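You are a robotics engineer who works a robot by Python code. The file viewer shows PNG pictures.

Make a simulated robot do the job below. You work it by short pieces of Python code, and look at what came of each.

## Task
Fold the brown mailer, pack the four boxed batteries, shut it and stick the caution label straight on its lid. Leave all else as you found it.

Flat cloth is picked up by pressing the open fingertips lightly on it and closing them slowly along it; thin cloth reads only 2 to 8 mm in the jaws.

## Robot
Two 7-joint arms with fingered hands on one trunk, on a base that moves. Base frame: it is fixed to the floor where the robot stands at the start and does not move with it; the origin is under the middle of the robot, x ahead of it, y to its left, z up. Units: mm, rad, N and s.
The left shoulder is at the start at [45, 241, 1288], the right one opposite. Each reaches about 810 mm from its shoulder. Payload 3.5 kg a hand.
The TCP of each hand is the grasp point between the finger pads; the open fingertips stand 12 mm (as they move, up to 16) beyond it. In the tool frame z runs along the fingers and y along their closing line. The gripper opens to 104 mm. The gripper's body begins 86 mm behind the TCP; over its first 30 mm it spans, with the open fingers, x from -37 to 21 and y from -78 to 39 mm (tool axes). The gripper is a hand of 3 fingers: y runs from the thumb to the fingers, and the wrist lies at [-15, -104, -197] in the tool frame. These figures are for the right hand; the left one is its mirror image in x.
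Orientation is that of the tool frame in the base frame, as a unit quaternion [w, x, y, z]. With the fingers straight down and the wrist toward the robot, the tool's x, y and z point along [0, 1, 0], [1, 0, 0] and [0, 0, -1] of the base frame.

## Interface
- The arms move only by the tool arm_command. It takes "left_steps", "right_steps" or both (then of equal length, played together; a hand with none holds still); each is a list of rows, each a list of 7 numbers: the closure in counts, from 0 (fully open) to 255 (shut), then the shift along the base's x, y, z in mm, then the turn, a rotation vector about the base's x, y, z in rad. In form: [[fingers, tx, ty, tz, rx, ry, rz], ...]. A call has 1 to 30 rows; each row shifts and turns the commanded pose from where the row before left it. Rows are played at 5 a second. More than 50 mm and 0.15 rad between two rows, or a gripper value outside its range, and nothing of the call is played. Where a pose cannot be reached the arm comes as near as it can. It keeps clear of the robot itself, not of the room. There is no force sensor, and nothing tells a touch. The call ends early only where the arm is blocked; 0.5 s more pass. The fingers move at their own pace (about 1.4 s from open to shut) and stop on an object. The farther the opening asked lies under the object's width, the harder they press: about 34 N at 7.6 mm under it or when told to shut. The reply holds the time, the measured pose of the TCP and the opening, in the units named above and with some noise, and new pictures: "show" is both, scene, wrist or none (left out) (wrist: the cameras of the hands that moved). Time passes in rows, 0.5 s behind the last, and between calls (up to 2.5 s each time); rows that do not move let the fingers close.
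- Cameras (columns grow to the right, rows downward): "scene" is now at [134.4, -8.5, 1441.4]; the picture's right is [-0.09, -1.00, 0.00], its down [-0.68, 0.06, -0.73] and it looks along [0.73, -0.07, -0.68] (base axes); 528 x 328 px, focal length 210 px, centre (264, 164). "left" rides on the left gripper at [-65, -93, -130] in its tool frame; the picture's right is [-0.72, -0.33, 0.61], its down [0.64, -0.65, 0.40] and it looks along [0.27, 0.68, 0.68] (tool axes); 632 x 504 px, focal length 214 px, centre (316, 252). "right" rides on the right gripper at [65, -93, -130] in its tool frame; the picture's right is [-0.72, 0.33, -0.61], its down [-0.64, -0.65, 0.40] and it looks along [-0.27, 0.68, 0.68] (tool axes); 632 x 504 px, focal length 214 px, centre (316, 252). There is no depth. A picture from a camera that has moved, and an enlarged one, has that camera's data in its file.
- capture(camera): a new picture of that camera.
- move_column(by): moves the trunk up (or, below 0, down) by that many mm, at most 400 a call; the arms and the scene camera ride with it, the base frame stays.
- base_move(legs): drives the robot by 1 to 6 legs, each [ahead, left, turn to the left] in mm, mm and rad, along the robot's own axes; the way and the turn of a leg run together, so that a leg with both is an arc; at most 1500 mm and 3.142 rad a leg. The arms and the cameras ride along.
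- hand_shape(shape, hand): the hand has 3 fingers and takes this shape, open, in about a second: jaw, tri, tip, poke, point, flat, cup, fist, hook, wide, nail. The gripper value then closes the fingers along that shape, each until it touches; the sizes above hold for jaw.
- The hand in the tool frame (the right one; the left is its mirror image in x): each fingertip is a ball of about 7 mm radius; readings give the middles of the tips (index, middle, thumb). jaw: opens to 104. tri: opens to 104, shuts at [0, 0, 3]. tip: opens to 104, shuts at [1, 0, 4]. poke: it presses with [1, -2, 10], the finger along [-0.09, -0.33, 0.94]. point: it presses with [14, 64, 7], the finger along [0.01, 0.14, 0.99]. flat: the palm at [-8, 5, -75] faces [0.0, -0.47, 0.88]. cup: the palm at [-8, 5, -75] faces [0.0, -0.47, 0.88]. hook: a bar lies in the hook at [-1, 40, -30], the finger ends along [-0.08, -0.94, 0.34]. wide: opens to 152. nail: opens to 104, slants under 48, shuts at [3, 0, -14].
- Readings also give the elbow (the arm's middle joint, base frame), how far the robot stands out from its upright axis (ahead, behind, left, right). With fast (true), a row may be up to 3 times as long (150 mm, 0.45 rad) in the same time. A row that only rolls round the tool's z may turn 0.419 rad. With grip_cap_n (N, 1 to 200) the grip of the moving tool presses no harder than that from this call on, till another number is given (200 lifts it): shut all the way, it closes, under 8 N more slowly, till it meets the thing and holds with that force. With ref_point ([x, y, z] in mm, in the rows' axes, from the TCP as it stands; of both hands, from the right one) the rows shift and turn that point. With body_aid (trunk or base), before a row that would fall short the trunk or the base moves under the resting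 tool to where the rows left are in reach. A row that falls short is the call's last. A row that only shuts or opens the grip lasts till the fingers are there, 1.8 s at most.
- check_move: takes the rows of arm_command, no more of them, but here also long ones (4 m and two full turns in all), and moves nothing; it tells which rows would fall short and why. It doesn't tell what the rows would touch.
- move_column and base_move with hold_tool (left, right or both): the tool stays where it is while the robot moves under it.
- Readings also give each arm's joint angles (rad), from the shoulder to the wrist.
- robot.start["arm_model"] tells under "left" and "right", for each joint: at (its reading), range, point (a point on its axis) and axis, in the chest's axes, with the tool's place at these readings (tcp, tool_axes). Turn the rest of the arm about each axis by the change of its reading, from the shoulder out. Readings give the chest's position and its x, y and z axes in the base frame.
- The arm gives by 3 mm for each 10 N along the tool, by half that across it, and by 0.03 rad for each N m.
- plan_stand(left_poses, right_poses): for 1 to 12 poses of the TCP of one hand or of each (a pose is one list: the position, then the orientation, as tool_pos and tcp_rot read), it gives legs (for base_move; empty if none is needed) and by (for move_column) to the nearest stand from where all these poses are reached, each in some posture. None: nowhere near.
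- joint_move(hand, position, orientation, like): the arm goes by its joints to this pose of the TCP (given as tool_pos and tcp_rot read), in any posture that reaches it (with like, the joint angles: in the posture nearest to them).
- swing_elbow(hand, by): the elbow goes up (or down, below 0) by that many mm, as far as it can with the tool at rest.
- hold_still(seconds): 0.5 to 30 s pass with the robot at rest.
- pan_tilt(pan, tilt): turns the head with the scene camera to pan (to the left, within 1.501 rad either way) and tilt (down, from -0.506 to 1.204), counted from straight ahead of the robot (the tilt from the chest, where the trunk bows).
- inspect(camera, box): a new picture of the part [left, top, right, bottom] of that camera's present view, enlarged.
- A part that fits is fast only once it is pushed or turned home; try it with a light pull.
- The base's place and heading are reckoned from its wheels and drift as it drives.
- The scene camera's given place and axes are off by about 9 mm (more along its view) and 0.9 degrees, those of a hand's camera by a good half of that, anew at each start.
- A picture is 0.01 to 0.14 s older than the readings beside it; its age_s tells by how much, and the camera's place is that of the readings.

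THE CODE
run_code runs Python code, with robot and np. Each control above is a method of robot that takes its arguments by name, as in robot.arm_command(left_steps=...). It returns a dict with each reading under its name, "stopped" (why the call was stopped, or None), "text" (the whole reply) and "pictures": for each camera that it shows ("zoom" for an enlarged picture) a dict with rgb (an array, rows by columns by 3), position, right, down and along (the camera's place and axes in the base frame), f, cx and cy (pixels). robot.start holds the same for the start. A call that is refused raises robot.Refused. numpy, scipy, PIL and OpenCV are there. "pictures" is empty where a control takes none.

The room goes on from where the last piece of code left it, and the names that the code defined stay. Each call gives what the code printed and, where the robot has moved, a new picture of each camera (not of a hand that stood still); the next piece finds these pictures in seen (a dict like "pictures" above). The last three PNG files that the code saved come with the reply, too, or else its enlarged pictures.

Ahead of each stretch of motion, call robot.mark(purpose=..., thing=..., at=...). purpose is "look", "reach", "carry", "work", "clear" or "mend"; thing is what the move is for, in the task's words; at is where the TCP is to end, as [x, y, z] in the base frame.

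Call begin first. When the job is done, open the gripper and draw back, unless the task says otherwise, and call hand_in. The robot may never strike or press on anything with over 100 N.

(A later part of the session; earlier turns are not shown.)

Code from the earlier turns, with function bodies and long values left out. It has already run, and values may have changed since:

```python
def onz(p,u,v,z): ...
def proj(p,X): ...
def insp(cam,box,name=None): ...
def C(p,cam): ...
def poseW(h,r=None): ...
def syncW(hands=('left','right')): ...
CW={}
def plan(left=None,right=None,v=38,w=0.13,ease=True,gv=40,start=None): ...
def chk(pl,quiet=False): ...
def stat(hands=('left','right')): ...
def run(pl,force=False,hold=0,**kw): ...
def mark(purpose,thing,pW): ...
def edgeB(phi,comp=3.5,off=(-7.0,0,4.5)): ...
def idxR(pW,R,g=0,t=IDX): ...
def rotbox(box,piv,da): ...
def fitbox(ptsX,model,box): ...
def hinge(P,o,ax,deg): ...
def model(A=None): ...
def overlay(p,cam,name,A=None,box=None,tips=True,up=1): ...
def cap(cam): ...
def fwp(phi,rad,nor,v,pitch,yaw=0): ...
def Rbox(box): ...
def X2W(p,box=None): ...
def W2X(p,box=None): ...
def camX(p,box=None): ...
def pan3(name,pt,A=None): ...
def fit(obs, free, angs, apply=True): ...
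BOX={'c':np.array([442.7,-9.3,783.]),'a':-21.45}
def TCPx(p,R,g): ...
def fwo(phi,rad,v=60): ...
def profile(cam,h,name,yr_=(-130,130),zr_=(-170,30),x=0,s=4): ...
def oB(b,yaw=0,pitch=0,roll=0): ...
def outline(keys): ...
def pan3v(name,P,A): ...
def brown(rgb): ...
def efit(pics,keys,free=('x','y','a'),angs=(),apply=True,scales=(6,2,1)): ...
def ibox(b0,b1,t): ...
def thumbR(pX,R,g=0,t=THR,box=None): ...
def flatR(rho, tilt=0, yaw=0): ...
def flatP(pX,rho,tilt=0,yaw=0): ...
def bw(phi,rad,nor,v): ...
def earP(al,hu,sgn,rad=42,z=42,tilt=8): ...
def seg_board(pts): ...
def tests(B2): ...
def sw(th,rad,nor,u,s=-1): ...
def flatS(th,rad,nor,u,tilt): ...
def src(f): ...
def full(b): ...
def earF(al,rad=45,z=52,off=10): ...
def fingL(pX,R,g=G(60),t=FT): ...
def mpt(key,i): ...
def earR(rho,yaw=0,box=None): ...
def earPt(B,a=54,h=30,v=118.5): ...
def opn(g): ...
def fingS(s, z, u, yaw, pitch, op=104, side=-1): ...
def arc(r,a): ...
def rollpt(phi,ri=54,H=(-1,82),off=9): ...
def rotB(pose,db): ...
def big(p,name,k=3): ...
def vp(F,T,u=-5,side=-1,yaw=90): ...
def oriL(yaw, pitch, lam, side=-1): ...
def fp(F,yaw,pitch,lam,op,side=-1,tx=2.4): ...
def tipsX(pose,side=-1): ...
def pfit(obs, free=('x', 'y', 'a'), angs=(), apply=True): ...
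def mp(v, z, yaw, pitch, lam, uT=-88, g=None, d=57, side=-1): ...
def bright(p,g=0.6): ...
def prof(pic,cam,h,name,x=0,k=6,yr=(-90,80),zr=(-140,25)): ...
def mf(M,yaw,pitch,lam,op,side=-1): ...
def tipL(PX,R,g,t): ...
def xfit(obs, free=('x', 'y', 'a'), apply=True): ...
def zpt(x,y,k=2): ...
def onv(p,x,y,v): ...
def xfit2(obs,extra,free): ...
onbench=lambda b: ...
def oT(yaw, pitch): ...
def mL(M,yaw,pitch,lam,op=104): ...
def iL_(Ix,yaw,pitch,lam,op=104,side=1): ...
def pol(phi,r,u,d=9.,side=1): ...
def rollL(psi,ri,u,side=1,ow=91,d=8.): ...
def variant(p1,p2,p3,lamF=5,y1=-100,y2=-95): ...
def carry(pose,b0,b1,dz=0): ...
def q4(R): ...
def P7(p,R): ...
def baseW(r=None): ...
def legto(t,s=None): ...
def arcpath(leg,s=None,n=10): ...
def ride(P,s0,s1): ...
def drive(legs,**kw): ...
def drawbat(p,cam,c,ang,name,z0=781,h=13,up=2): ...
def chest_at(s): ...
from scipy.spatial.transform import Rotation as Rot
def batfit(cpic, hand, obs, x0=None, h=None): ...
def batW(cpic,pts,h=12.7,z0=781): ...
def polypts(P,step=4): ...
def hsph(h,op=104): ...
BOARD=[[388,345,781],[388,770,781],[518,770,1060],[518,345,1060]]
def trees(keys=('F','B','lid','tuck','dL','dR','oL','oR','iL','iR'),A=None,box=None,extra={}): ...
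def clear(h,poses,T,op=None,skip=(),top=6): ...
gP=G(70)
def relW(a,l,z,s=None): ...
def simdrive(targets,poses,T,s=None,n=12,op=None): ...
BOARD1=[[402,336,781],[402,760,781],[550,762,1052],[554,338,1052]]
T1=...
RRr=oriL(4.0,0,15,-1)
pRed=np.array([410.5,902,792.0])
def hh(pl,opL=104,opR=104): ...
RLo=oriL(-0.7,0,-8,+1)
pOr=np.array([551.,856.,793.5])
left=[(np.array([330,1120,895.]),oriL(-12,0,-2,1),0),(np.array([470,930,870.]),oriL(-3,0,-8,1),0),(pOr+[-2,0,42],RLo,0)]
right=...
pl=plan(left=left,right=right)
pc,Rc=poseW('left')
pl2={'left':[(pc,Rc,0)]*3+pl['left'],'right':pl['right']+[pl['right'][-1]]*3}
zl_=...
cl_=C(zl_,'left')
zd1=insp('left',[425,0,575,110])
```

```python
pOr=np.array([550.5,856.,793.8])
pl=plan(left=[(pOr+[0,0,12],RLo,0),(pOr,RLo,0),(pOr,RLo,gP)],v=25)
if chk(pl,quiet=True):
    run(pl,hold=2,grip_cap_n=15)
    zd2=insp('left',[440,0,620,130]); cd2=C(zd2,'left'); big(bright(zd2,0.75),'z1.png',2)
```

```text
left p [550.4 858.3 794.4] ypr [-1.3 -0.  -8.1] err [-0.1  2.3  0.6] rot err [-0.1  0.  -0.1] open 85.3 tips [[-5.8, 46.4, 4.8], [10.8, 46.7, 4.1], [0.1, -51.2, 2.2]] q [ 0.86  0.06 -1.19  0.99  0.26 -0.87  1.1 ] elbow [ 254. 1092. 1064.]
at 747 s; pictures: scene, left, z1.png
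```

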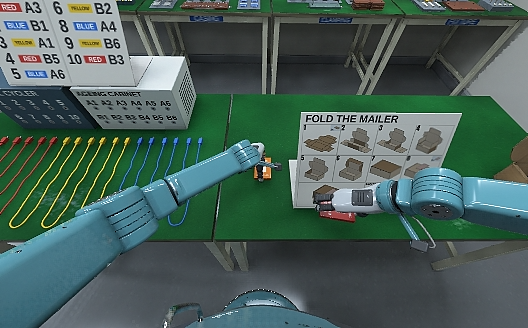

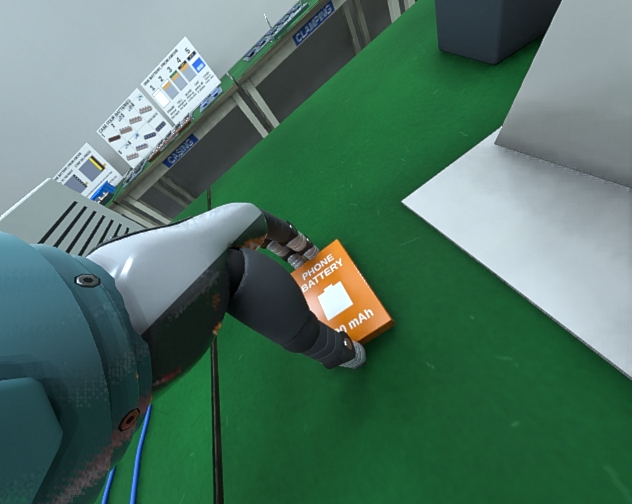

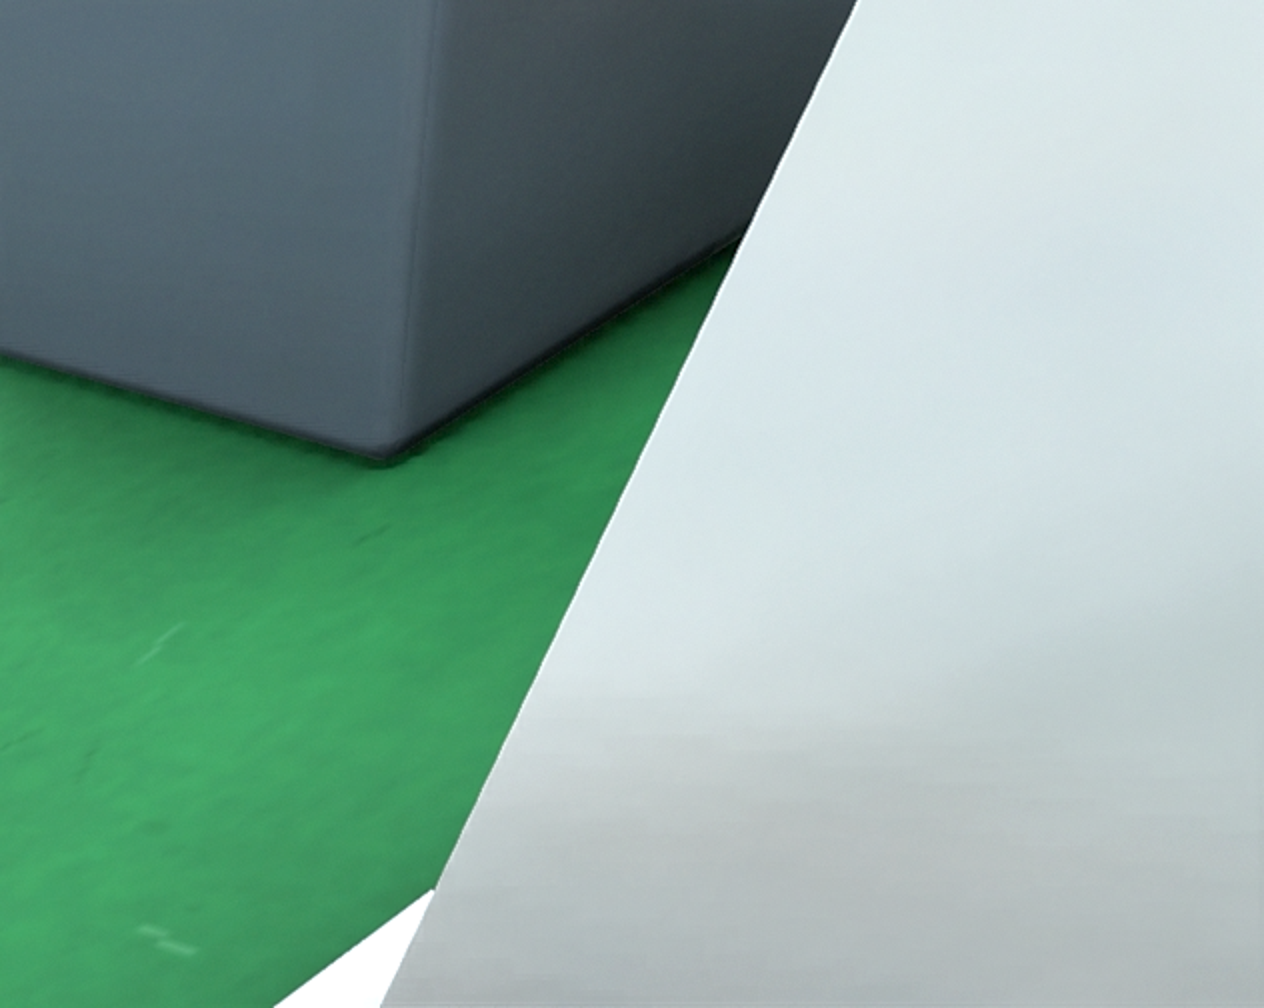

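```python
RLc=oriL(-70,0,-8,1)
pLc=np.array([340,1050,900.])
left=[(pOr+[-3,6,38],RLo,gP),(np.array([440,950,885.]),oriL(-30,0,-8,1),gP),(pLc,RLc,gP)]
pl=plan(left=left)
print(len(pl['left']),clear('left',pl['left'],T1,op=87))
T0=trees(extra={'board':BOARD,'board1':BOARD1})
legs=simdrive([(-15,-92,0)],{'left':(pLc,RLc),'right':poseW('right')},T0,n=40,op=87)
print(legs)
if chk(pl):
    mark('carry','orange and red boxed batteries to the mailer',[420,-90,808])
    run(pl,grip_cap_n=15)
```

```text
12 [(38.4, 0, ('cam', 'board')), (85.0, 0, ('camarm', 'board')), (86.8, 0, ('tipI', 'foot')), (88.6, 0, ('body', 'board')), (94.4, 0, ('tipT', 'foot')), (95.1, 0, ('t3', 'board'))]
left [(33.8, 40, ('tipM', 'oL')), (35.6, 40, ('tipI', 'oL')), (36.2, 40, ('tipM', 'iL')), (37.2, 40, ('tipI', 'F'))] end [338.  99. 900.]
right [(31.0, 39, ('tipI', 'oR')), (31.5, 29, ('tipI', 'oL')), (31.6, 29, ('tipI', 'F')), (32.1, 29, ('tipM', 'iL'))] end [ 340. -290.  901.]
base u max -11.316094548017452 leg dist 365.603609677453
[[-8.356809672056556, -947.7832760403486, -0.010000000000000009]]
check: every row is in reach
left fingertips at the last pose, as now bent (base frame): [[283.0, 487.0, 896.0], [298.0, 496.0, 895.0], [236.0, 573.0, 897.0]]
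left p [ 338.2 1053.2  899.4] ypr [-70.6   0.3  -8. ] err [-1.8  3.2 -0.6] rot err [-0.3 -0.1 -0.1] open 85.6 tips [[-5.8, 46.4, 4.8], [10.8, 46.7, 4.1], [1.2, -51.2, 3.2]] q [ 0.94  1.12 -1.34  1.99  1.57 -0.78 -0.53] elbow [ 156. 1358. 1172.]
at 750 s; pictures: scene, left
```

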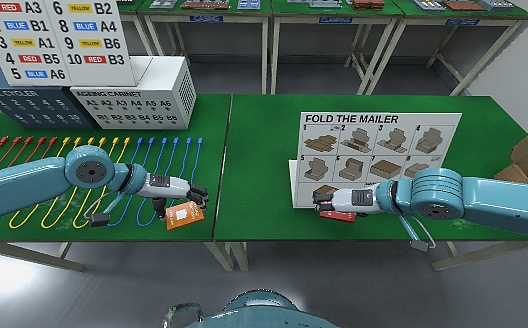

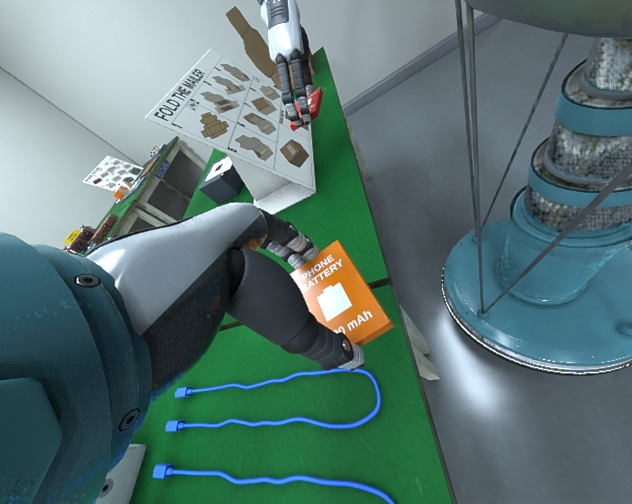

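```python
r=drive(legs); syncW(); stat(); print(baseW())
zb=insp('scene',[170,110,360,260]); overlay(bright(zb,0.7),'scene','o1.png',up=2)
```

```text
base [ -14. -104.] -0.3
left p [339.8  89.1 898.7] ypr [-71.2   0.2  -7.8] err [ 0.   4.7 -1.3] rot err [-0.1 -0.2  0.2] open 84.5 tips [[-6.2, 45.6, 5.3], [10.8, 46.7, 4.1], [0.7, -50.5, 3.7]] q [ 0.94  1.11 -1.34  1.99  1.57 -0.78 -0.53] elbow [ 159.  395. 1175.]
right p [ 341.  -302.9  901.3] ypr [ 78.9   0.1 -14.9] err [2.1 2.7 1.3] rot err [0.1 0.  0.3] open 85.1 tips [[6.3, 48.3, 3.7], [-10.4, 48.5, 4.2], [-0.5, -49.6, 3.0]] q [ 1.14  1.21 -1.68  2.21  0.98 -0.53 -0.32] elbow [ 147. -619. 1203.]
left p [339.8  89.1 898.7] ypr [-71.2   0.2  -7.8] err [0. 0. 0.] rot err [0. 0. 0.] open 84.5 tips [[-6.2, 45.6, 5.3], [10.8, 46.7, 4.1], [0.7, -50.5, 3.7]] q [ 0.94  1.11 -1.34  1.99  1.57 -0.78 -0.53] elbow [ 159.  395. 1175.]
right p [ 341.  -302.9  901.3] ypr [ 78.9   0.1 -14.9] err [0. 0. 0.] rot err [0. 0. 0.] open 85.1 tips [[6.3, 48.3, 3.7], [-10.4, 48.5, 4.2], [-0.5, -49.6, 3.0]] q [ 1.14  1.21 -1.68  2.21  0.98 -0.53 -0.32] elbow [ 147. -619. 1203.]
(np.float64(-14.473363885658715), np.float64(-104.495654157641), -0.0050000000000000044)
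at 755 s; pictures: scene, right, left, o1.png
```

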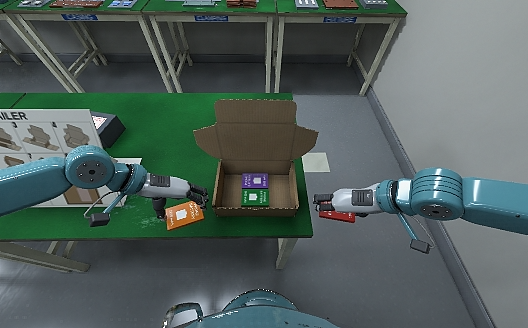

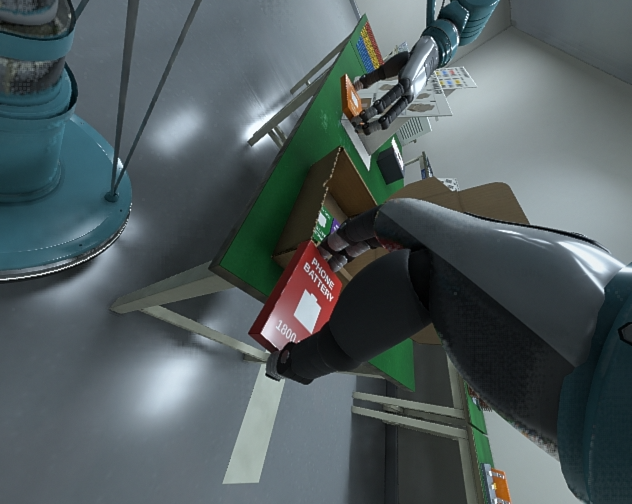

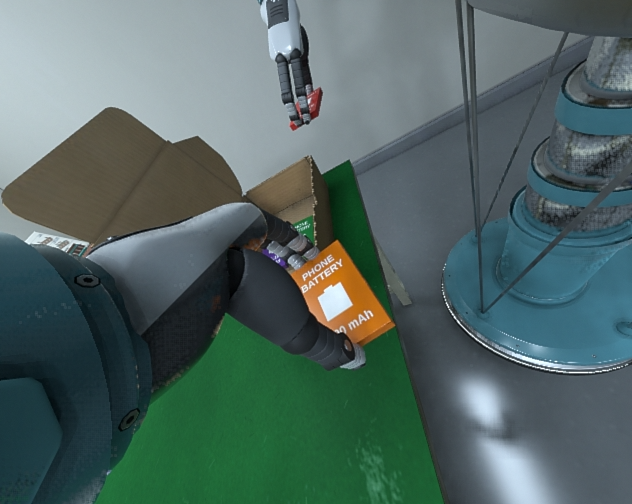

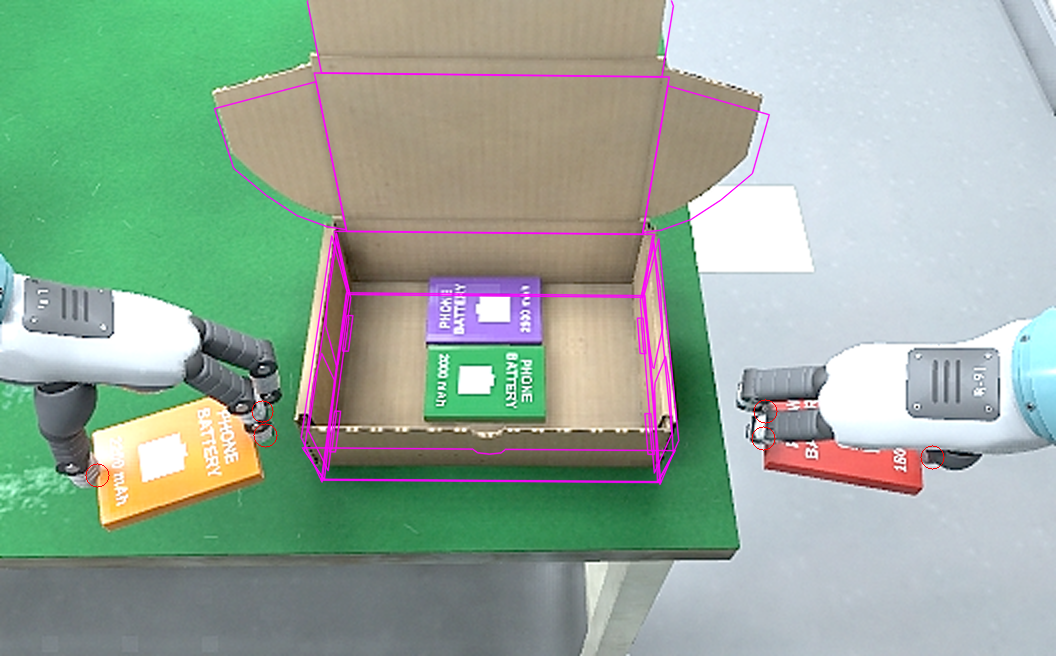

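```python
zb=insp('scene',[190,90,322,225]); big(bright(zb,0.75),'z1.png',2)
zb2_=insp('scene',[205,150,310,222]); big(bright(zb2_,0.75),'z2.png',2)
```

```text
at 755 s; pictures: z1.png, z2.png
```

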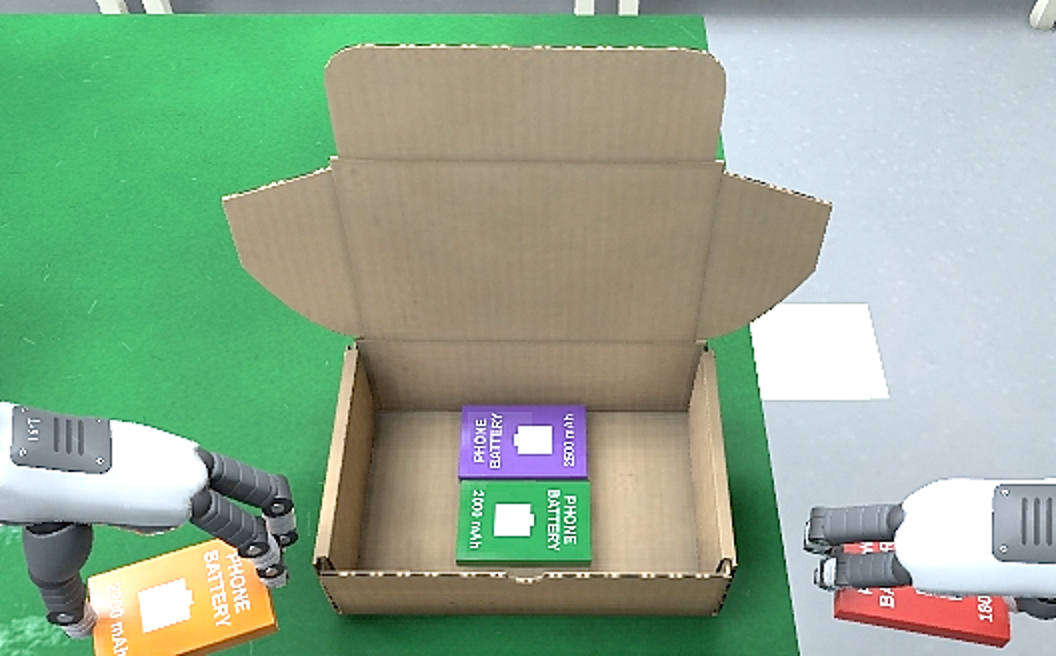

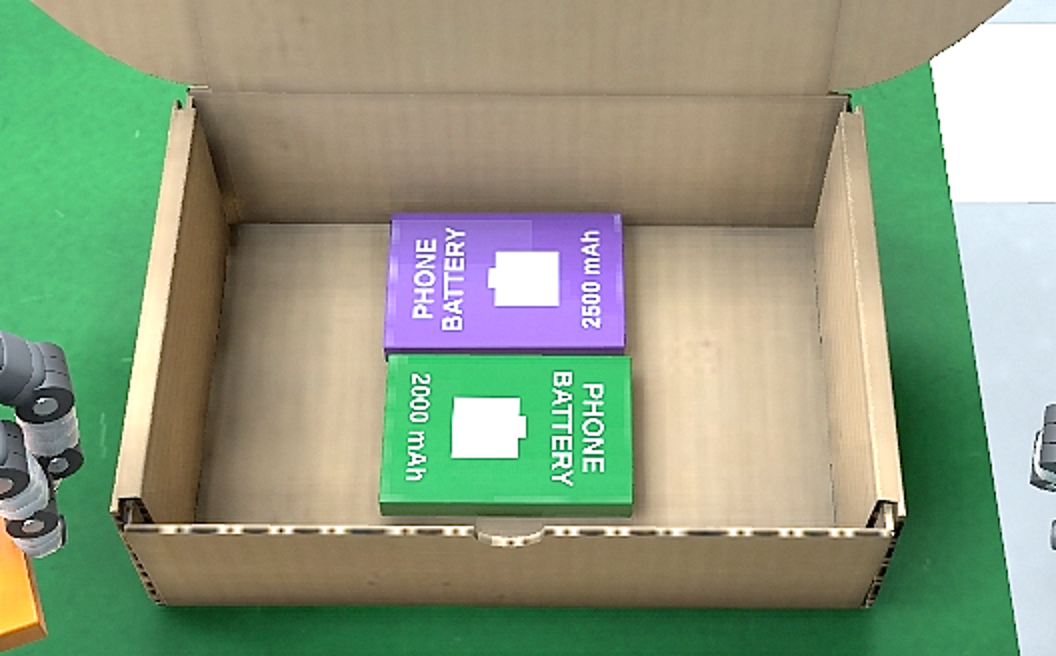

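```python
cb=C(zb,'scene'); cb2=C(zb2_,'scene')
for n,(x,y),z in [('floorBL',(231,224),783),('floorBR',(814,227),783),('botFL',(160,604),781),('botFR',(872,608),781),('Ftop L',(127,528),858),('Ftop R',(890,533),858),('notchL',(474,530),858),('notchR',(545,531),858),('hingeL',(189,93),859),('hingeR',(849,96),859)]:
    print(n,onz(cb2,*zpt(x,y),z).round(1))
print('purple',batW(cb2,[(391,213),(621,214),(626,347),(385,346)],z0=783))
print('green',batW(cb2,[(388,355),(630,356),(633,503),(380,502)],z0=783))
```

```text
floorBL [526.2  24.6 783. ]
floorBR [ 525.3 -202.1  783. ]
botFL [373.5  33.8 781. ]
botFR [ 371.8 -210.9  781. ]
Ftop L [368.   30.3 858. ]
Ftop R [ 366.3 -205.6  858. ]
notchL [367.3 -76.7 858. ]
notchR [367.  -98.7 858. ]
hingeL [533.6  29.8 859. ]
hingeR [ 533.1 -206.9  859. ]
purple (array([494.3, -82.9, 795.7]), np.float64(57.6), np.float64(88.0), np.float64(0.9), np.float64(-0.2))
green (array([433.1, -84.7, 795.7]), np.float64(57.5), np.float64(87.9), np.float64(0.1), np.float64(-0.2))
at 755 s; pictures: none, as the robot has not moved
```

```python
BOX['c']=np.array([450.,-93.,783.]); BOX['a']=-0.3
BOARD2=[[400,340,781],[400,764,781],[548,764,1052],[550,340,1052]]
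T0=trees(extra={'board':BOARD2})
RRb=oriL(90,0,15,-1); print(RRb.as_matrix().round(2).T)
pT=np.array([490.5,-88.5,807.])
right=[(np.array([430,-180,900.]),oriL(86,0,15,-1),gP),(np.array([478,-92,885.]),RRb,gP),(np.array([487,-88.5,845.]),RRb,gP)]
pl=plan(right=right)
print(len(pl['right']),clear('right',pl['right']+[(pT,RRb,gP)],T0,op=87))
p,R=poseW('left'); print(hh({'left':[(p,R,0)]*len(pl['right']),'right':pl['right']},87,87))
if chk(plan(right=right+[(pT,RRb,gP)])):
    mark('carry','red boxed battery into the mailer',pT)
    run(pl,grip_cap_n=15)
    zr_=insp('right',[150,190,370,380]); big(bright(zr_,0.7),'r.png',2)
```

```text
[[-0.97  0.01 -0.26]
 [ 0.01  1.    0.  ]
 [ 0.26 -0.   -0.97]]
9 [(19.1, 9, ('tipM', 'B')), (25.7, 9, ('f1', 'B')), (28.2, 1, ('tipI', 'iR')), (28.7, 1, ('tipI', 'oR')), (28.9, 4, ('tipT', 'oR')), (29.4, 7, ('tipM', 'lid'))]
(102.1, 7, 'f2', 'knuckle')
check: every row is in reach
right fingertips at the last pose, as now bent (base frame): [[649.0, -502.0, 802.0], [665.0, -499.0, 806.0], [676.0, -597.0, 804.0]]
right p [488.1 -89.7 845.4] ypr [ 89.4   0.2 -15. ] err [ 1.1 -1.2  0.4] rot err [ 0.2 -0.  -0.2] open 85.1 tips [[6.3, 48.3, 3.7], [-10.4, 48.5, 4.2], [-0.5, -49.6, 3.0]] q [ 1.18  0.3  -1.63  1.28  1.4  -0.58 -0.74] elbow [ 296. -406. 1137.]
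at 757 s; pictures: scene, right, r.png
```

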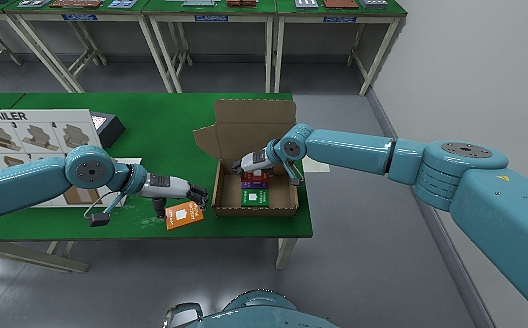

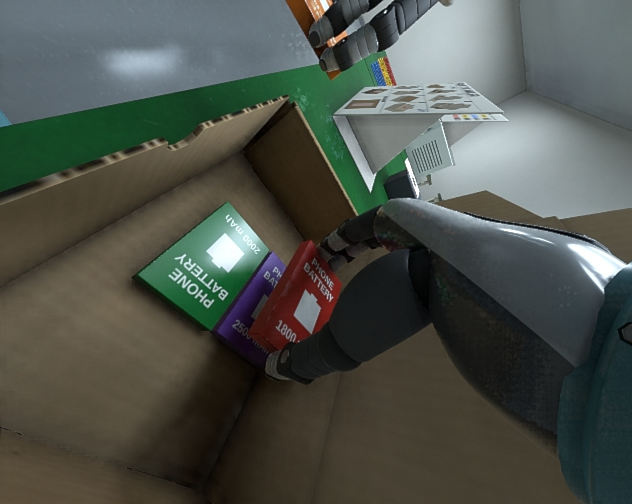

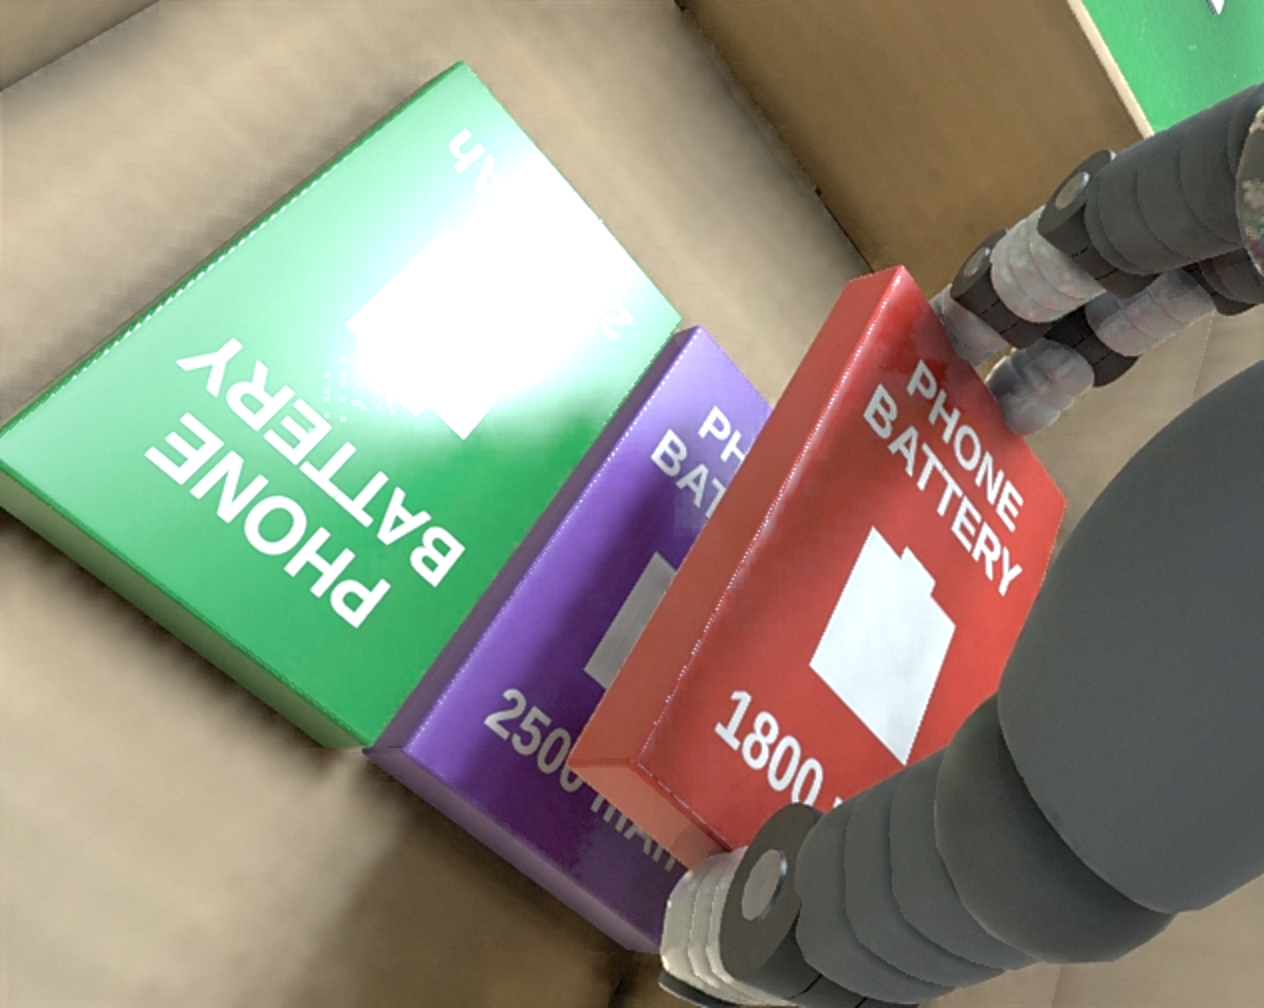

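```python
crr=C(zr_,'right')
print('purple front corners',[onz(crr,*zpt(x,y),795.7).round(1) for x,y in [(697,326),(406,752)]])
print('green corners',[onz(crr,*zpt(x,y),795.7).round(1) for x,y in [(463,62),(682,318),(367,744)]])
obs=[((1,1,1),(904,266)),((-1,1,1),(1067,501)),((1,-1,1),(636,763)),((1,-1,0),(568,765)),((1,1,0),(848,283))]
xb,e=batfit(crr,'right',obs,x0=[0,0,0,0,-0.26,0,13.]); print(xb[:3].round(1),np.degrees(xb[3:6]).round(1),xb[6].round(1),e)
p,R=poseW('right')
for sx,sy in [(1,1),(1,-1),(-1,1),(-1,-1)]:
    print(sx,sy,(p+R.apply(xb[:3]+Rot.from_rotvec(xb[3:6]).apply([sx*28.7,sy*43.4,0]))).round(1))
```

```text
purple front corners [array([464.2, -39.4, 795.7]), array([ 465.3, -126.8,  795.7])]
green corners [array([403.5, -40.5, 795.7]), array([460.8, -40.9, 795.7]), array([ 460.1, -128.9,  795.7])]
[-5.2  3.9  0.2] [ 0.3 16.6 -0.8] 11.8 0.7827048907831795
1 1 [464.3 -42.5 847.2]
1 -1 [ 464.6 -129.3  847.4]
-1 1 [521.7 -42.3 845.6]
-1 -1 [ 522.  -129.1  845.8]
at 757 s; pictures: none, as the robot has not moved
```

```python
pT=np.array([487.7,-86.,806.8])
pl=plan(right=[(pT+[0,0,10],RRb,gP),(pT,RRb,gP)],v=18)
run(pl,grip_cap_n=15)
e=poseW('right')[0]-pT
if e[2]<3:
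    mark('clear','red boxed battery',pT)
    pl=plan(right=[(pT,RRb,0)]); run(pl,hold=1,grip_cap_n=15)
```

```text
right p [488.6 -86.3 808. ] ypr [ 89.3   0.2 -15.2] err [ 0.9 -0.3  1.2] rot err [ 0.2 -0.2 -0.3] open 85.0 tips [[6.3, 48.3, 3.7], [-10.4, 48.5, 4.2], [-0.5, -49.6, 3.0]] q [ 1.1   0.24 -1.62  1.14  1.44 -0.54 -0.87] elbow [ 291. -389. 1112.]
right p [488.3 -85.9 807. ] ypr [ 89.3   0.1 -15.1] err [0.6 0.1 0.2] rot err [ 0.1 -0.1 -0.4] open 97.2 tips [[6.2, 57.6, 2.5], [-11.9, 59.8, 4.0], [-0.2, -58.9, 1.6]] q [ 1.1   0.24 -1.62  1.14  1.44 -0.54 -0.87] elbow [ 286. -388. 1112.]
at 766 s; pictures: scene, right
```

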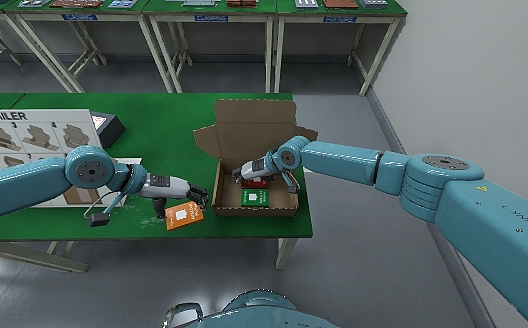

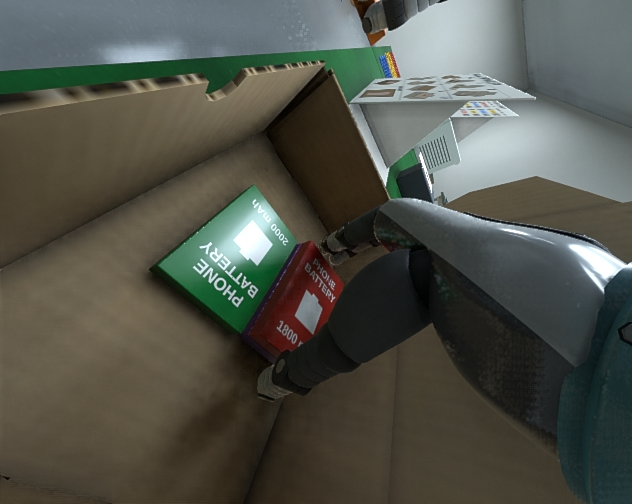

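```python
def sideR(gam,tilt,side,roll=0):
    # hand pointing inward (gam from +u toward the box's middle), tilted down; y horizontal, fingers behind. side +1 left, -1 right
    g=np.radians(gam); t=np.radians(tilt)
    z=np.array([np.cos(g)*np.cos(t),-side*np.sin(g)*np.cos(t),-np.sin(t)]); y=np.array([np.sin(g),side*np.cos(g),0]); x=np.cross(y,z)
    R=Rot.from_matrix(np.array([x,y,z]).T)*Rot.from_euler('z',roll,degrees=True)
    return Rbox(BOX)*R
RA_r=sideR(58,30,-1); RA_l=sideR(58,30,+1)
pA_r=X2W([108,-202,163]); pA_l=X2W([108,202,163])
from scipy.spatial.transform import Slerp
def sl(R0,R1,t): return Slerp([0,1],Rot.concatenate([R0,R1]))(t)
right=[(np.array([480,-88,885.]),RRb,0),(np.array([450,-230,935.]),sl(RRb,RA_r,0.45),110),(np.array([505,-320,950.]),sl(RRb,RA_r,0.9),235),(pA_r,RA_r,255)]
RLb2=oriL(-90,0,-8,1)
pO=np.array([432,-91,808.5])
left=[(np.array([375,20,900.]),oriL(-80,0,-8,1),gP),(np.array([425,-85,890.]),RLb2,gP),(pO+[-2,0,36],RLb2,gP)]
plr=plan(right=right)['right']; pll=plan(left=left)['left']
print(len(plr),len(pll))
def join(pll,plr,dl=0,dr=0):
    n=max(len(pll)+dl,len(plr)+dr)
    def pad(h,L,d):
        p,R=CW[h][0],CW[h][1]
        return [(p,R,GS[h])]*d+list(L)+[L[-1]]*(n-len(L)-d)
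    return {'left':pad('left',pll,dl),'right':pad('right',plr,dr)}
print(CW)
```

```text
22 8
{'left': (array([339.792,  89.149, 898.7  ]), Rotation.from_matrix(array([[ 0.938,  0.323, -0.127],
                            [ 0.319, -0.947, -0.047],
                            [-0.136,  0.003, -0.991]])), np.float64(83.3653846153846)), 'right': (array([487.7, -86. , 806.8]), Rotation.from_matrix(array([[-0.966,  0.005,  0.259],
                            [ 0.005,  1.   , -0.001],
                            [-0.259,  0.   , -0.966]])), np.float64(0.0))}
at 766 s; pictures: none, as the robot has not moved
```

```python
def join(pll,plr,dl=0,dr=0):
    n=max(len(pll)+dl,len(plr)+dr)
    def pad(h,L,d): return [CW[h]]*d+list(L)+[L[-1]]*(n-len(L)-d)
    return {'left':pad('left',pll,dl),'right':pad('right',plr,dr)}
pl=join(pll,plr,dl=10)
print(clear('right',pl['right'],T0),clear('left',pl['left']+[(pO,RLb2,gP)],T0,op=87),hh(pl,87,104))
chk(pl)
print([round(g) for p,R,g in plr])
```

```text
[(13.2, 21, ('tipT', 'dR')), (21.5, 21, ('t1', 'dR')), (24.0, 0, ('tipM', 'B')), (26.0, 21, ('tipI', 'dR')), (29.1, 21, ('tipM', 'dR')), (30.6, 0, ('f1', 'B'))] [(22.8, 22, ('wrist', 'lid')), (22.9, 22, ('wrist', 'dL')), (24.0, 22, ('wrist', 'tuck')), (25.7, 10, ('tipM', 'oL')), (26.4, 10, ('tipM', 'iL')), (27.9, 13, ('tipT', 'oL'))] (99.0, 2, 'f2', 'f2')
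check: every row is in reach
left fingertips at the last pose, as now bent (base frame): [[610.0, -612.0, 842.0], [626.0, -608.0, 841.0], [595.0, -515.0, 843.0]]
right fingertips at the last pose, as now bent (base frame): [[831.0, -750.0, 950.0], [830.0, -758.0, 934.0], [720.0, -715.0, 945.0]]
[0, 0, 5, 18, 31, 44, 57, 70, 83, 96, 109, 123, 138, 153, 168, 182, 197, 212, 227, 240, 250, 255]
at 768 s; pictures: scene
```

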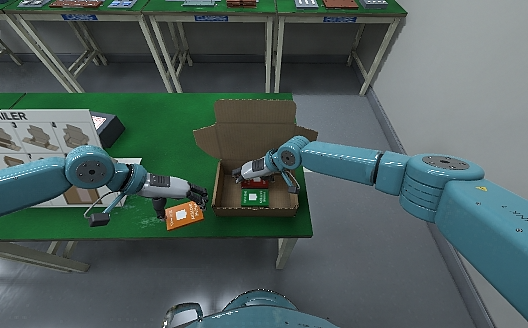

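```python
mark('carry','orange boxed battery into the mailer (right hand goes to the dust flap)',pO)
run(pl,grip_cap_n=15)
zl_=insp('left',[285,205,470,375]); big(bright(zl_,0.7),'l.png',2)
```

```text
left p [429.5 -93.1 845.9] ypr [-90.3  -0.3  -8. ] err [-0.5 -2.1  1.4] rot err [ 0.3  0.  -0. ] open 86.1 tips [[-6.2, 45.6, 5.3], [10.9, 46.4, 3.4], [-0.1, -51.5, 3.6]] q [ 1.05  0.32 -1.36  1.2   1.63 -1.   -0.88] elbow [ 281.  204. 1112.]
right p [ 556.5 -296.2  944.8] ypr [-32.6  -0.5  60. ] err [-0.4 -0.7 -1.2] rot err [0.2 0.2 0.2] open 0.0 tips [[6.8, 2.9, 4.0], [-11.0, 4.0, 3.2], [0.8, -6.5, 2.9]] q [ 0.24  0.44 -0.27  1.74  0.43 -0.61  1.28] elbow [ 105. -466. 1001.]
at 774 s; pictures: scene, right, left, l.png
```

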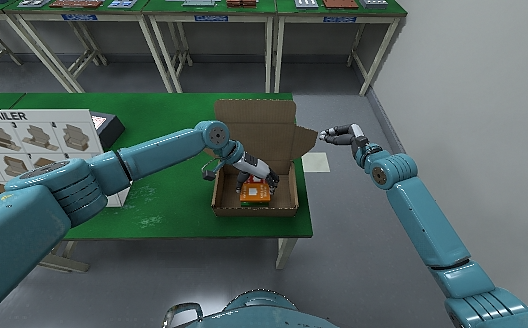

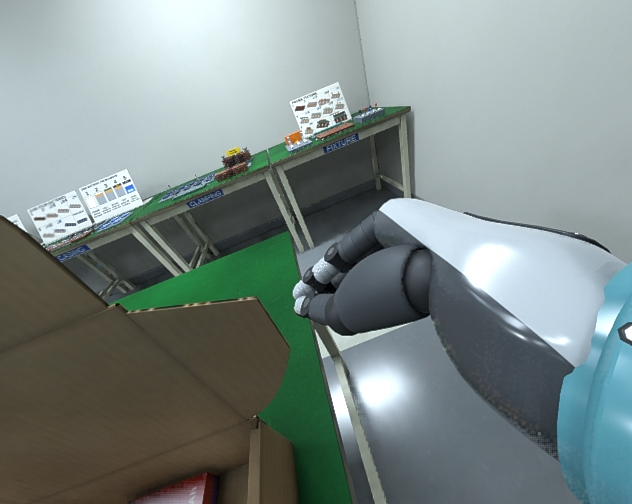

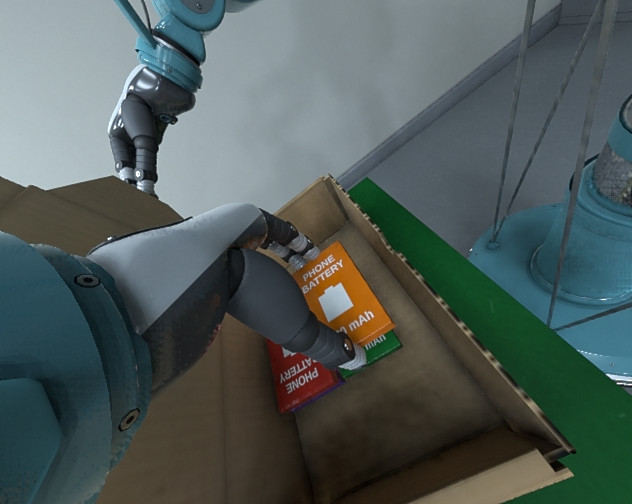

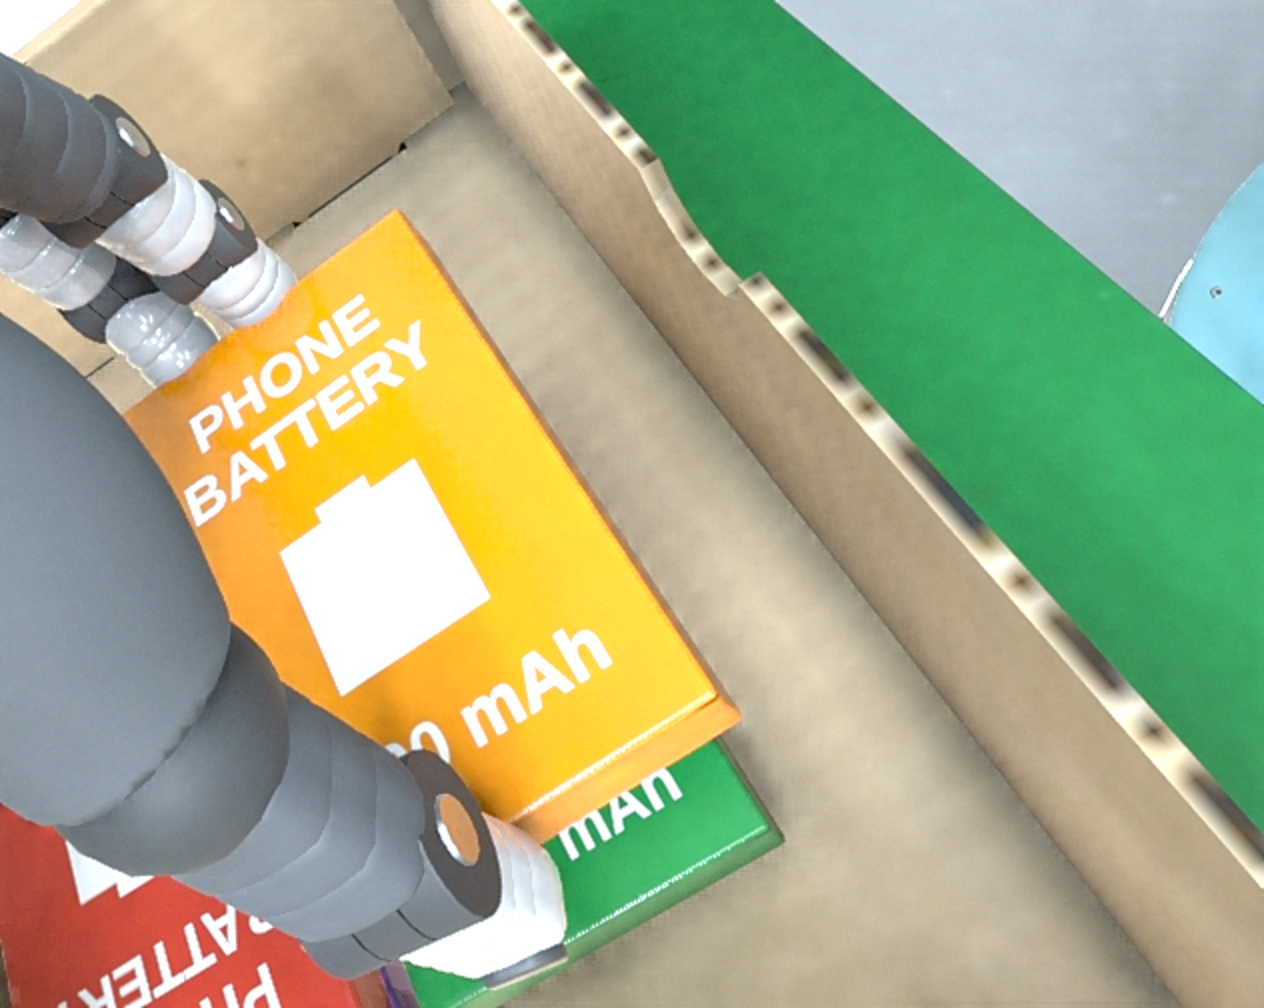

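```python
cl_=C(zl_,'left')
print('green FL corner',onz(cl_,*zpt(768,826),795.7).round(1),'red front-left top',onz(cl_,*zpt(360,1005),808.4).round(1))
p,R=poseW('left')
zt=p[2]-794.4+793.7
for dz in (0,3):
    print([onz(cl_,*zpt(x,y),zt+dz).round(1) for x,y in [(397,211),(718,695)]])
pl_=cap('left'); cw=C(pl_,'left')
print([onz(cw,x,y,808.4).round(1) for x,y in [(340,380),(279,413)]])
```

```text
green FL corner [405.8 -45.8 795.7] red front-left top [467.2 -49.3 808.4]
[array([ 399. , -135.5,  845.2]), array([398.3, -48.1, 845.2])]
[array([ 398.8, -132.8,  848.2]), array([398.1, -47.1, 848.2])]
[array([461.9, -42.5, 808.4]), array([526.1, -44.3, 808.4])]
at 774 s; pictures: none, as the robot has not moved
```

```python
pO=np.array([435,-89.5,807.6])
pl=plan(left=[(pO+[0,0,12],RLb2,gP),(pO,RLb2,gP)],v=18)
if chk(pl,quiet=True):
    run(pl,grip_cap_n=15)
    e=poseW('left')[0]-pO
    if e[2]<3.5:
        mark('clear','orange boxed battery',pO)
        pl=plan(left=[(pO,RLb2,0)]); run(pl,hold=1,grip_cap_n=15)
zs=insp('scene',[290,112,390,172]); big(bright(zs,0.75),'z1.png',2)
```

```text
left p [434.8 -91.8 810.1] ypr [-90.3  -0.2  -8.2] err [-0.2 -2.3  2.5] rot err [ 0.2  0.2 -0. ] open 86.1 tips [[-6.2, 45.6, 5.3], [10.9, 46.4, 3.4], [-0.1, -51.5, 3.6]] q [ 1.    0.25 -1.35  1.04  1.64 -0.99 -1.01] elbow [ 278.  184. 1094.]
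left p [434.9 -91.7 810.3] ypr [-90.3  -0.3  -8. ] err [-0.1 -2.2  2.7] rot err [ 0.3  0.  -0. ] open 98.8 tips [[-7.0, 58.2, 2.8], [11.3, 58.2, 4.2], [-0.9, -58.9, 2.4]] q [ 1.    0.26 -1.35  1.04  1.64 -0.99 -1.01] elbow [ 278.  184. 1094.]
at 778 s; pictures: scene, left, z1.png
```

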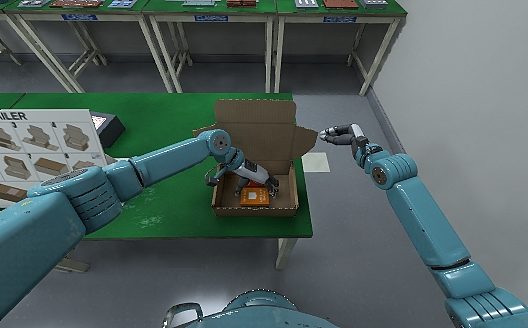

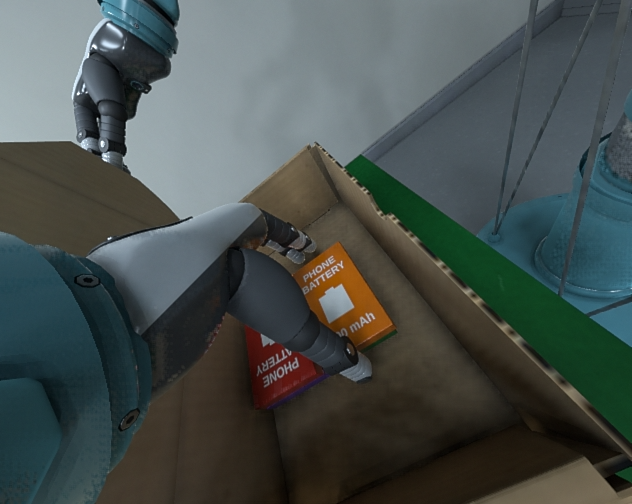

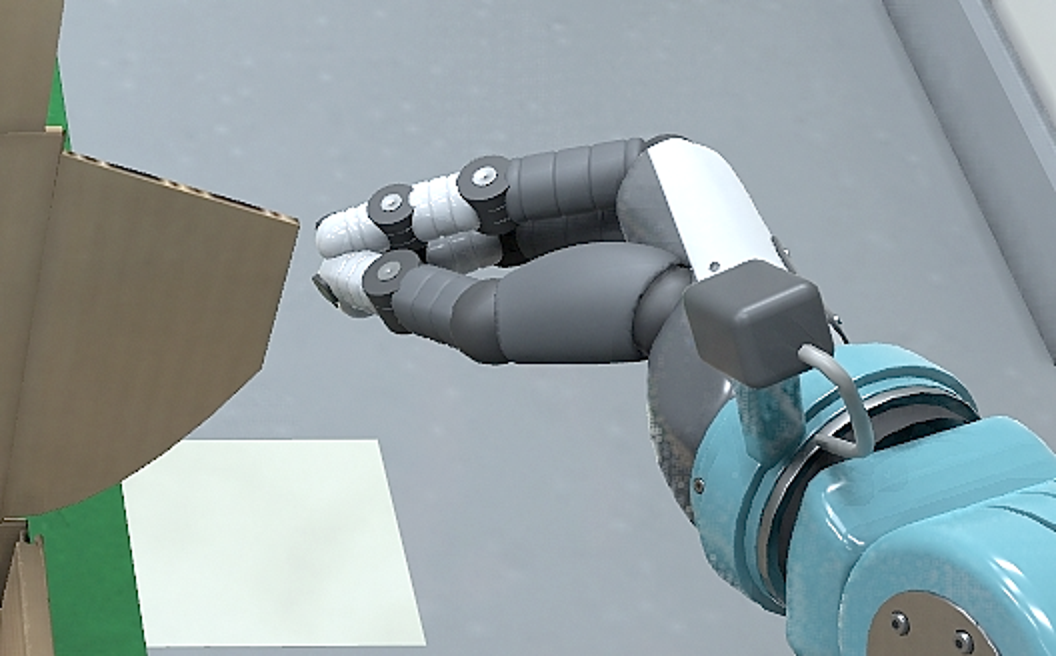

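```python
cs=C(zs,'scene'); p,R=poseW('right')
print(cs.keys())
def ray(c,x,y):
    a=onz(c,x,y,900); b=onz(c,x,y,800); d=(b-a)/np.linalg.norm(b-a); return a,d
def onplane(c,x,y,p0,n):
    a,d=ray(c,x,y); return a+d*np.dot(p0-a,n)/np.dot(d,n)
for n,(x,y),xo in [('thumb tip',(338,283),0),('ttip end',(313,275),0),('IP',(393,295),0),('mid',(440,305),0),('MP',(490,322),0),('thick',(570,305),0),('base',(650,305),0),('outer1',(345,317),0),('outer2',(395,332),0),('outer3',(490,363),0),('idx tip',(338,232),6),('DIP',(397,218),6),('PIP',(487,195),6),('MCP',(660,180),6)]:
    q=onplane(cs,*zpt(x,y),p+R.apply([xo,0,0]),R.apply([1,0,0])); print(n,R.inv().apply(q-p).round(1))
```

```text
dict_keys(['position', 'right', 'down', 'along', 'f', 'cx', 'cy', 'age_s', 'rgb'])
Traceback (most recent call last):
  File "code231", line 4, in ray
    a=onz(c,x,y,900); b=onz(c,x,y,800); d=(b-a)/np.linalg.norm(b-a); return a,d
  File "code4", line 9, in onz
    o,d=ray(p,u,v); return o+d*(z-o[2])/d[2]
        ~~~^^^^^^^
  File "code231", line 4, in ray
    a=onz(c,x,y,900); b=onz(c,x,y,800); d=(b-a)/np.linalg.norm(b-a); return a,d
  File "code4", line 9, in onz
    o,d=ray(p,u,v); return o+d*(z-o[2])/d[2]
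        ~~~^^^^^^^
RecursionError: maximum recursion depth exceeded
at 778 s; pictures: none, as the robot has not moved
```

```python
def ray(p,u,v):
    d=np.array(p['along'])+np.array(p['right'])*(u-p['cx'])/p['f']+np.array(p['down'])*(v-p['cy'])/p['f']
    return np.array(p['position'],float),d/np.linalg.norm(d)
print('check',onz(cb2,*zpt(231,224),783).round(1),'(was 526.2 24.6)', proj(cb2,onz(cb2,*zpt(231,224),783)), zpt(231,224))
p,R=poseW('right')
for n,(x,y),xo in [('thumb tip',(338,283),0),('ttip end',(313,275),0),('IP',(393,295),0),('mid',(440,305),0),('MP',(490,322),0),('thick',(570,305),0),('base',(650,305),0),('outer1',(345,317),0),('outer2',(395,332),0),('outer3',(490,363),0),('idx tip',(338,232),6),('DIP',(397,218),6),('PIP',(487,195),6),('MCP',(660,180),6)]:
    q=onplane(cs,*zpt(x,y),p+R.apply([xo,0,0]),R.apply([1,0,0])); print(n,R.inv().apply(q-p).round(1))
```

```text
check [526.2  24.6 783. ] (was 526.2 24.6) [115.25 111.75] (115.25, 111.75)
thumb tip [ 0.  -1.4  9. ]
ttip end [ 0.   2.2 18.4]
IP [-0.  -6.6 -9.8]
mid [ -0.  -10.7 -25.2]
MP [ -0.  -17.6 -41.9]
thick [ -0.   -9.9 -60.8]
base [  0.   -9.5 -81.5]
outer1 [  0.  -16.6   0.5]
outer2 [  0.  -22.6 -16.8]
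outer3 [ -0.  -34.3 -48. ]
idx tip [ 6.  14.6 14.1]
DIP [ 6.  21.  -1.5]
PIP [  6.   31.1 -24.5]
MCP [  6.   36.3 -70.8]
at 778 s; pictures: none, as the robot has not moved
```

```python
left=[(np.array([432,-91,885.]),RLb2,0),(np.array([430,40,935.]),sl(RLb2,RA_l,0.45),110),(np.array([505,135,950.]),sl(RLb2,RA_l,0.9),235),(pA_l,RA_l,255)]
pl=plan(left=left)
print(len(pl['left']),clear('left',pl['left'],T0))
if chk(pl):
    mark('reach','left dust flap of the mailer',pA_l)
    run(pl,grip_cap_n=15)
```

```text
21 [(13.2, 20, ('tipT', 'dL')), (21.5, 20, ('t1', 'dL')), (22.2, 0, ('wrist', 'tuck')), (22.3, 0, ('wrist', 'lid')), (23.1, 0, ('wrist', 'dL')), (26.0, 20, ('tipI', 'dL'))]
check: every row is in reach
left fingertips at the last pose, as now bent (base frame): [[734.0, -306.0, 952.0], [728.0, -300.0, 936.0], [647.0, -385.0, 947.0]]
left p [559.2 107.6 947.1] ypr [ 30.8   0.9 -59.9] err [ 0.1 -0.9  1.1] rot err [ 0.3 -0.4 -0.1] open 0.0 tips [[-6.3, 4.7, 4.7], [11.0, 5.5, 3.7], [0.2, -7.6, 4.4]] q [ 1.11  0.98 -1.67  1.72  2.71  0.51 -0.08] elbow [ 202.  371. 1167.]
at 782 s; pictures: scene, left
```

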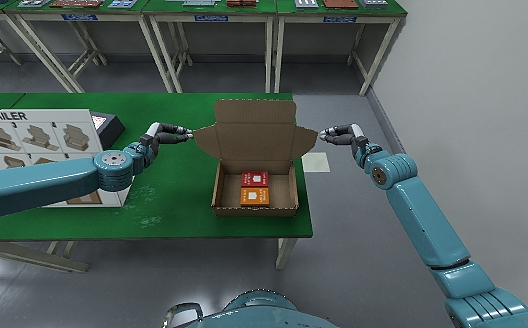

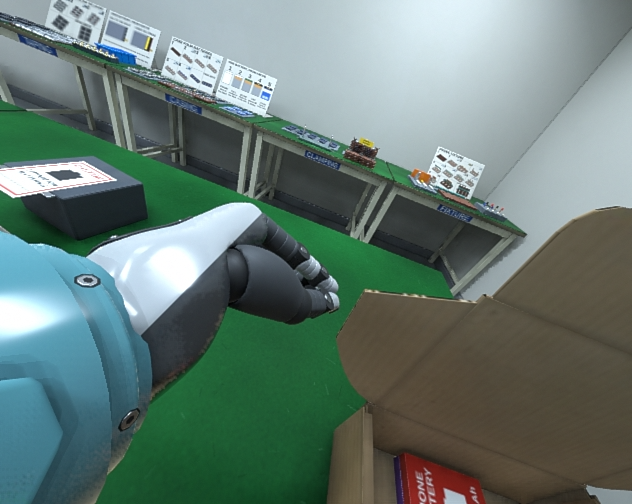

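```python
zd3=insp('left',[0,135,165,255]); cd3=C(zd3,'left'); big(zd3,'z3.png',2)
zs=insp('scene',[170,95,342,175]); cs=C(zs,'scene'); 
zl_=insp('left',[290,250,500,430]); zr_=insp('right',[110,255,330,440]); cl_=C(zl_,'left'); crr=C(zr_,'right')
overlay(bright(zs,0.75),'scene','z1.png',up=2)
overlay(bright(zl_,0.7),'left','l.png',up=2); overlay(bright(zr_,0.7),'right','r.png',up=2)
```

```text
at 782 s; pictures: z1.png, l.png, r.png
```

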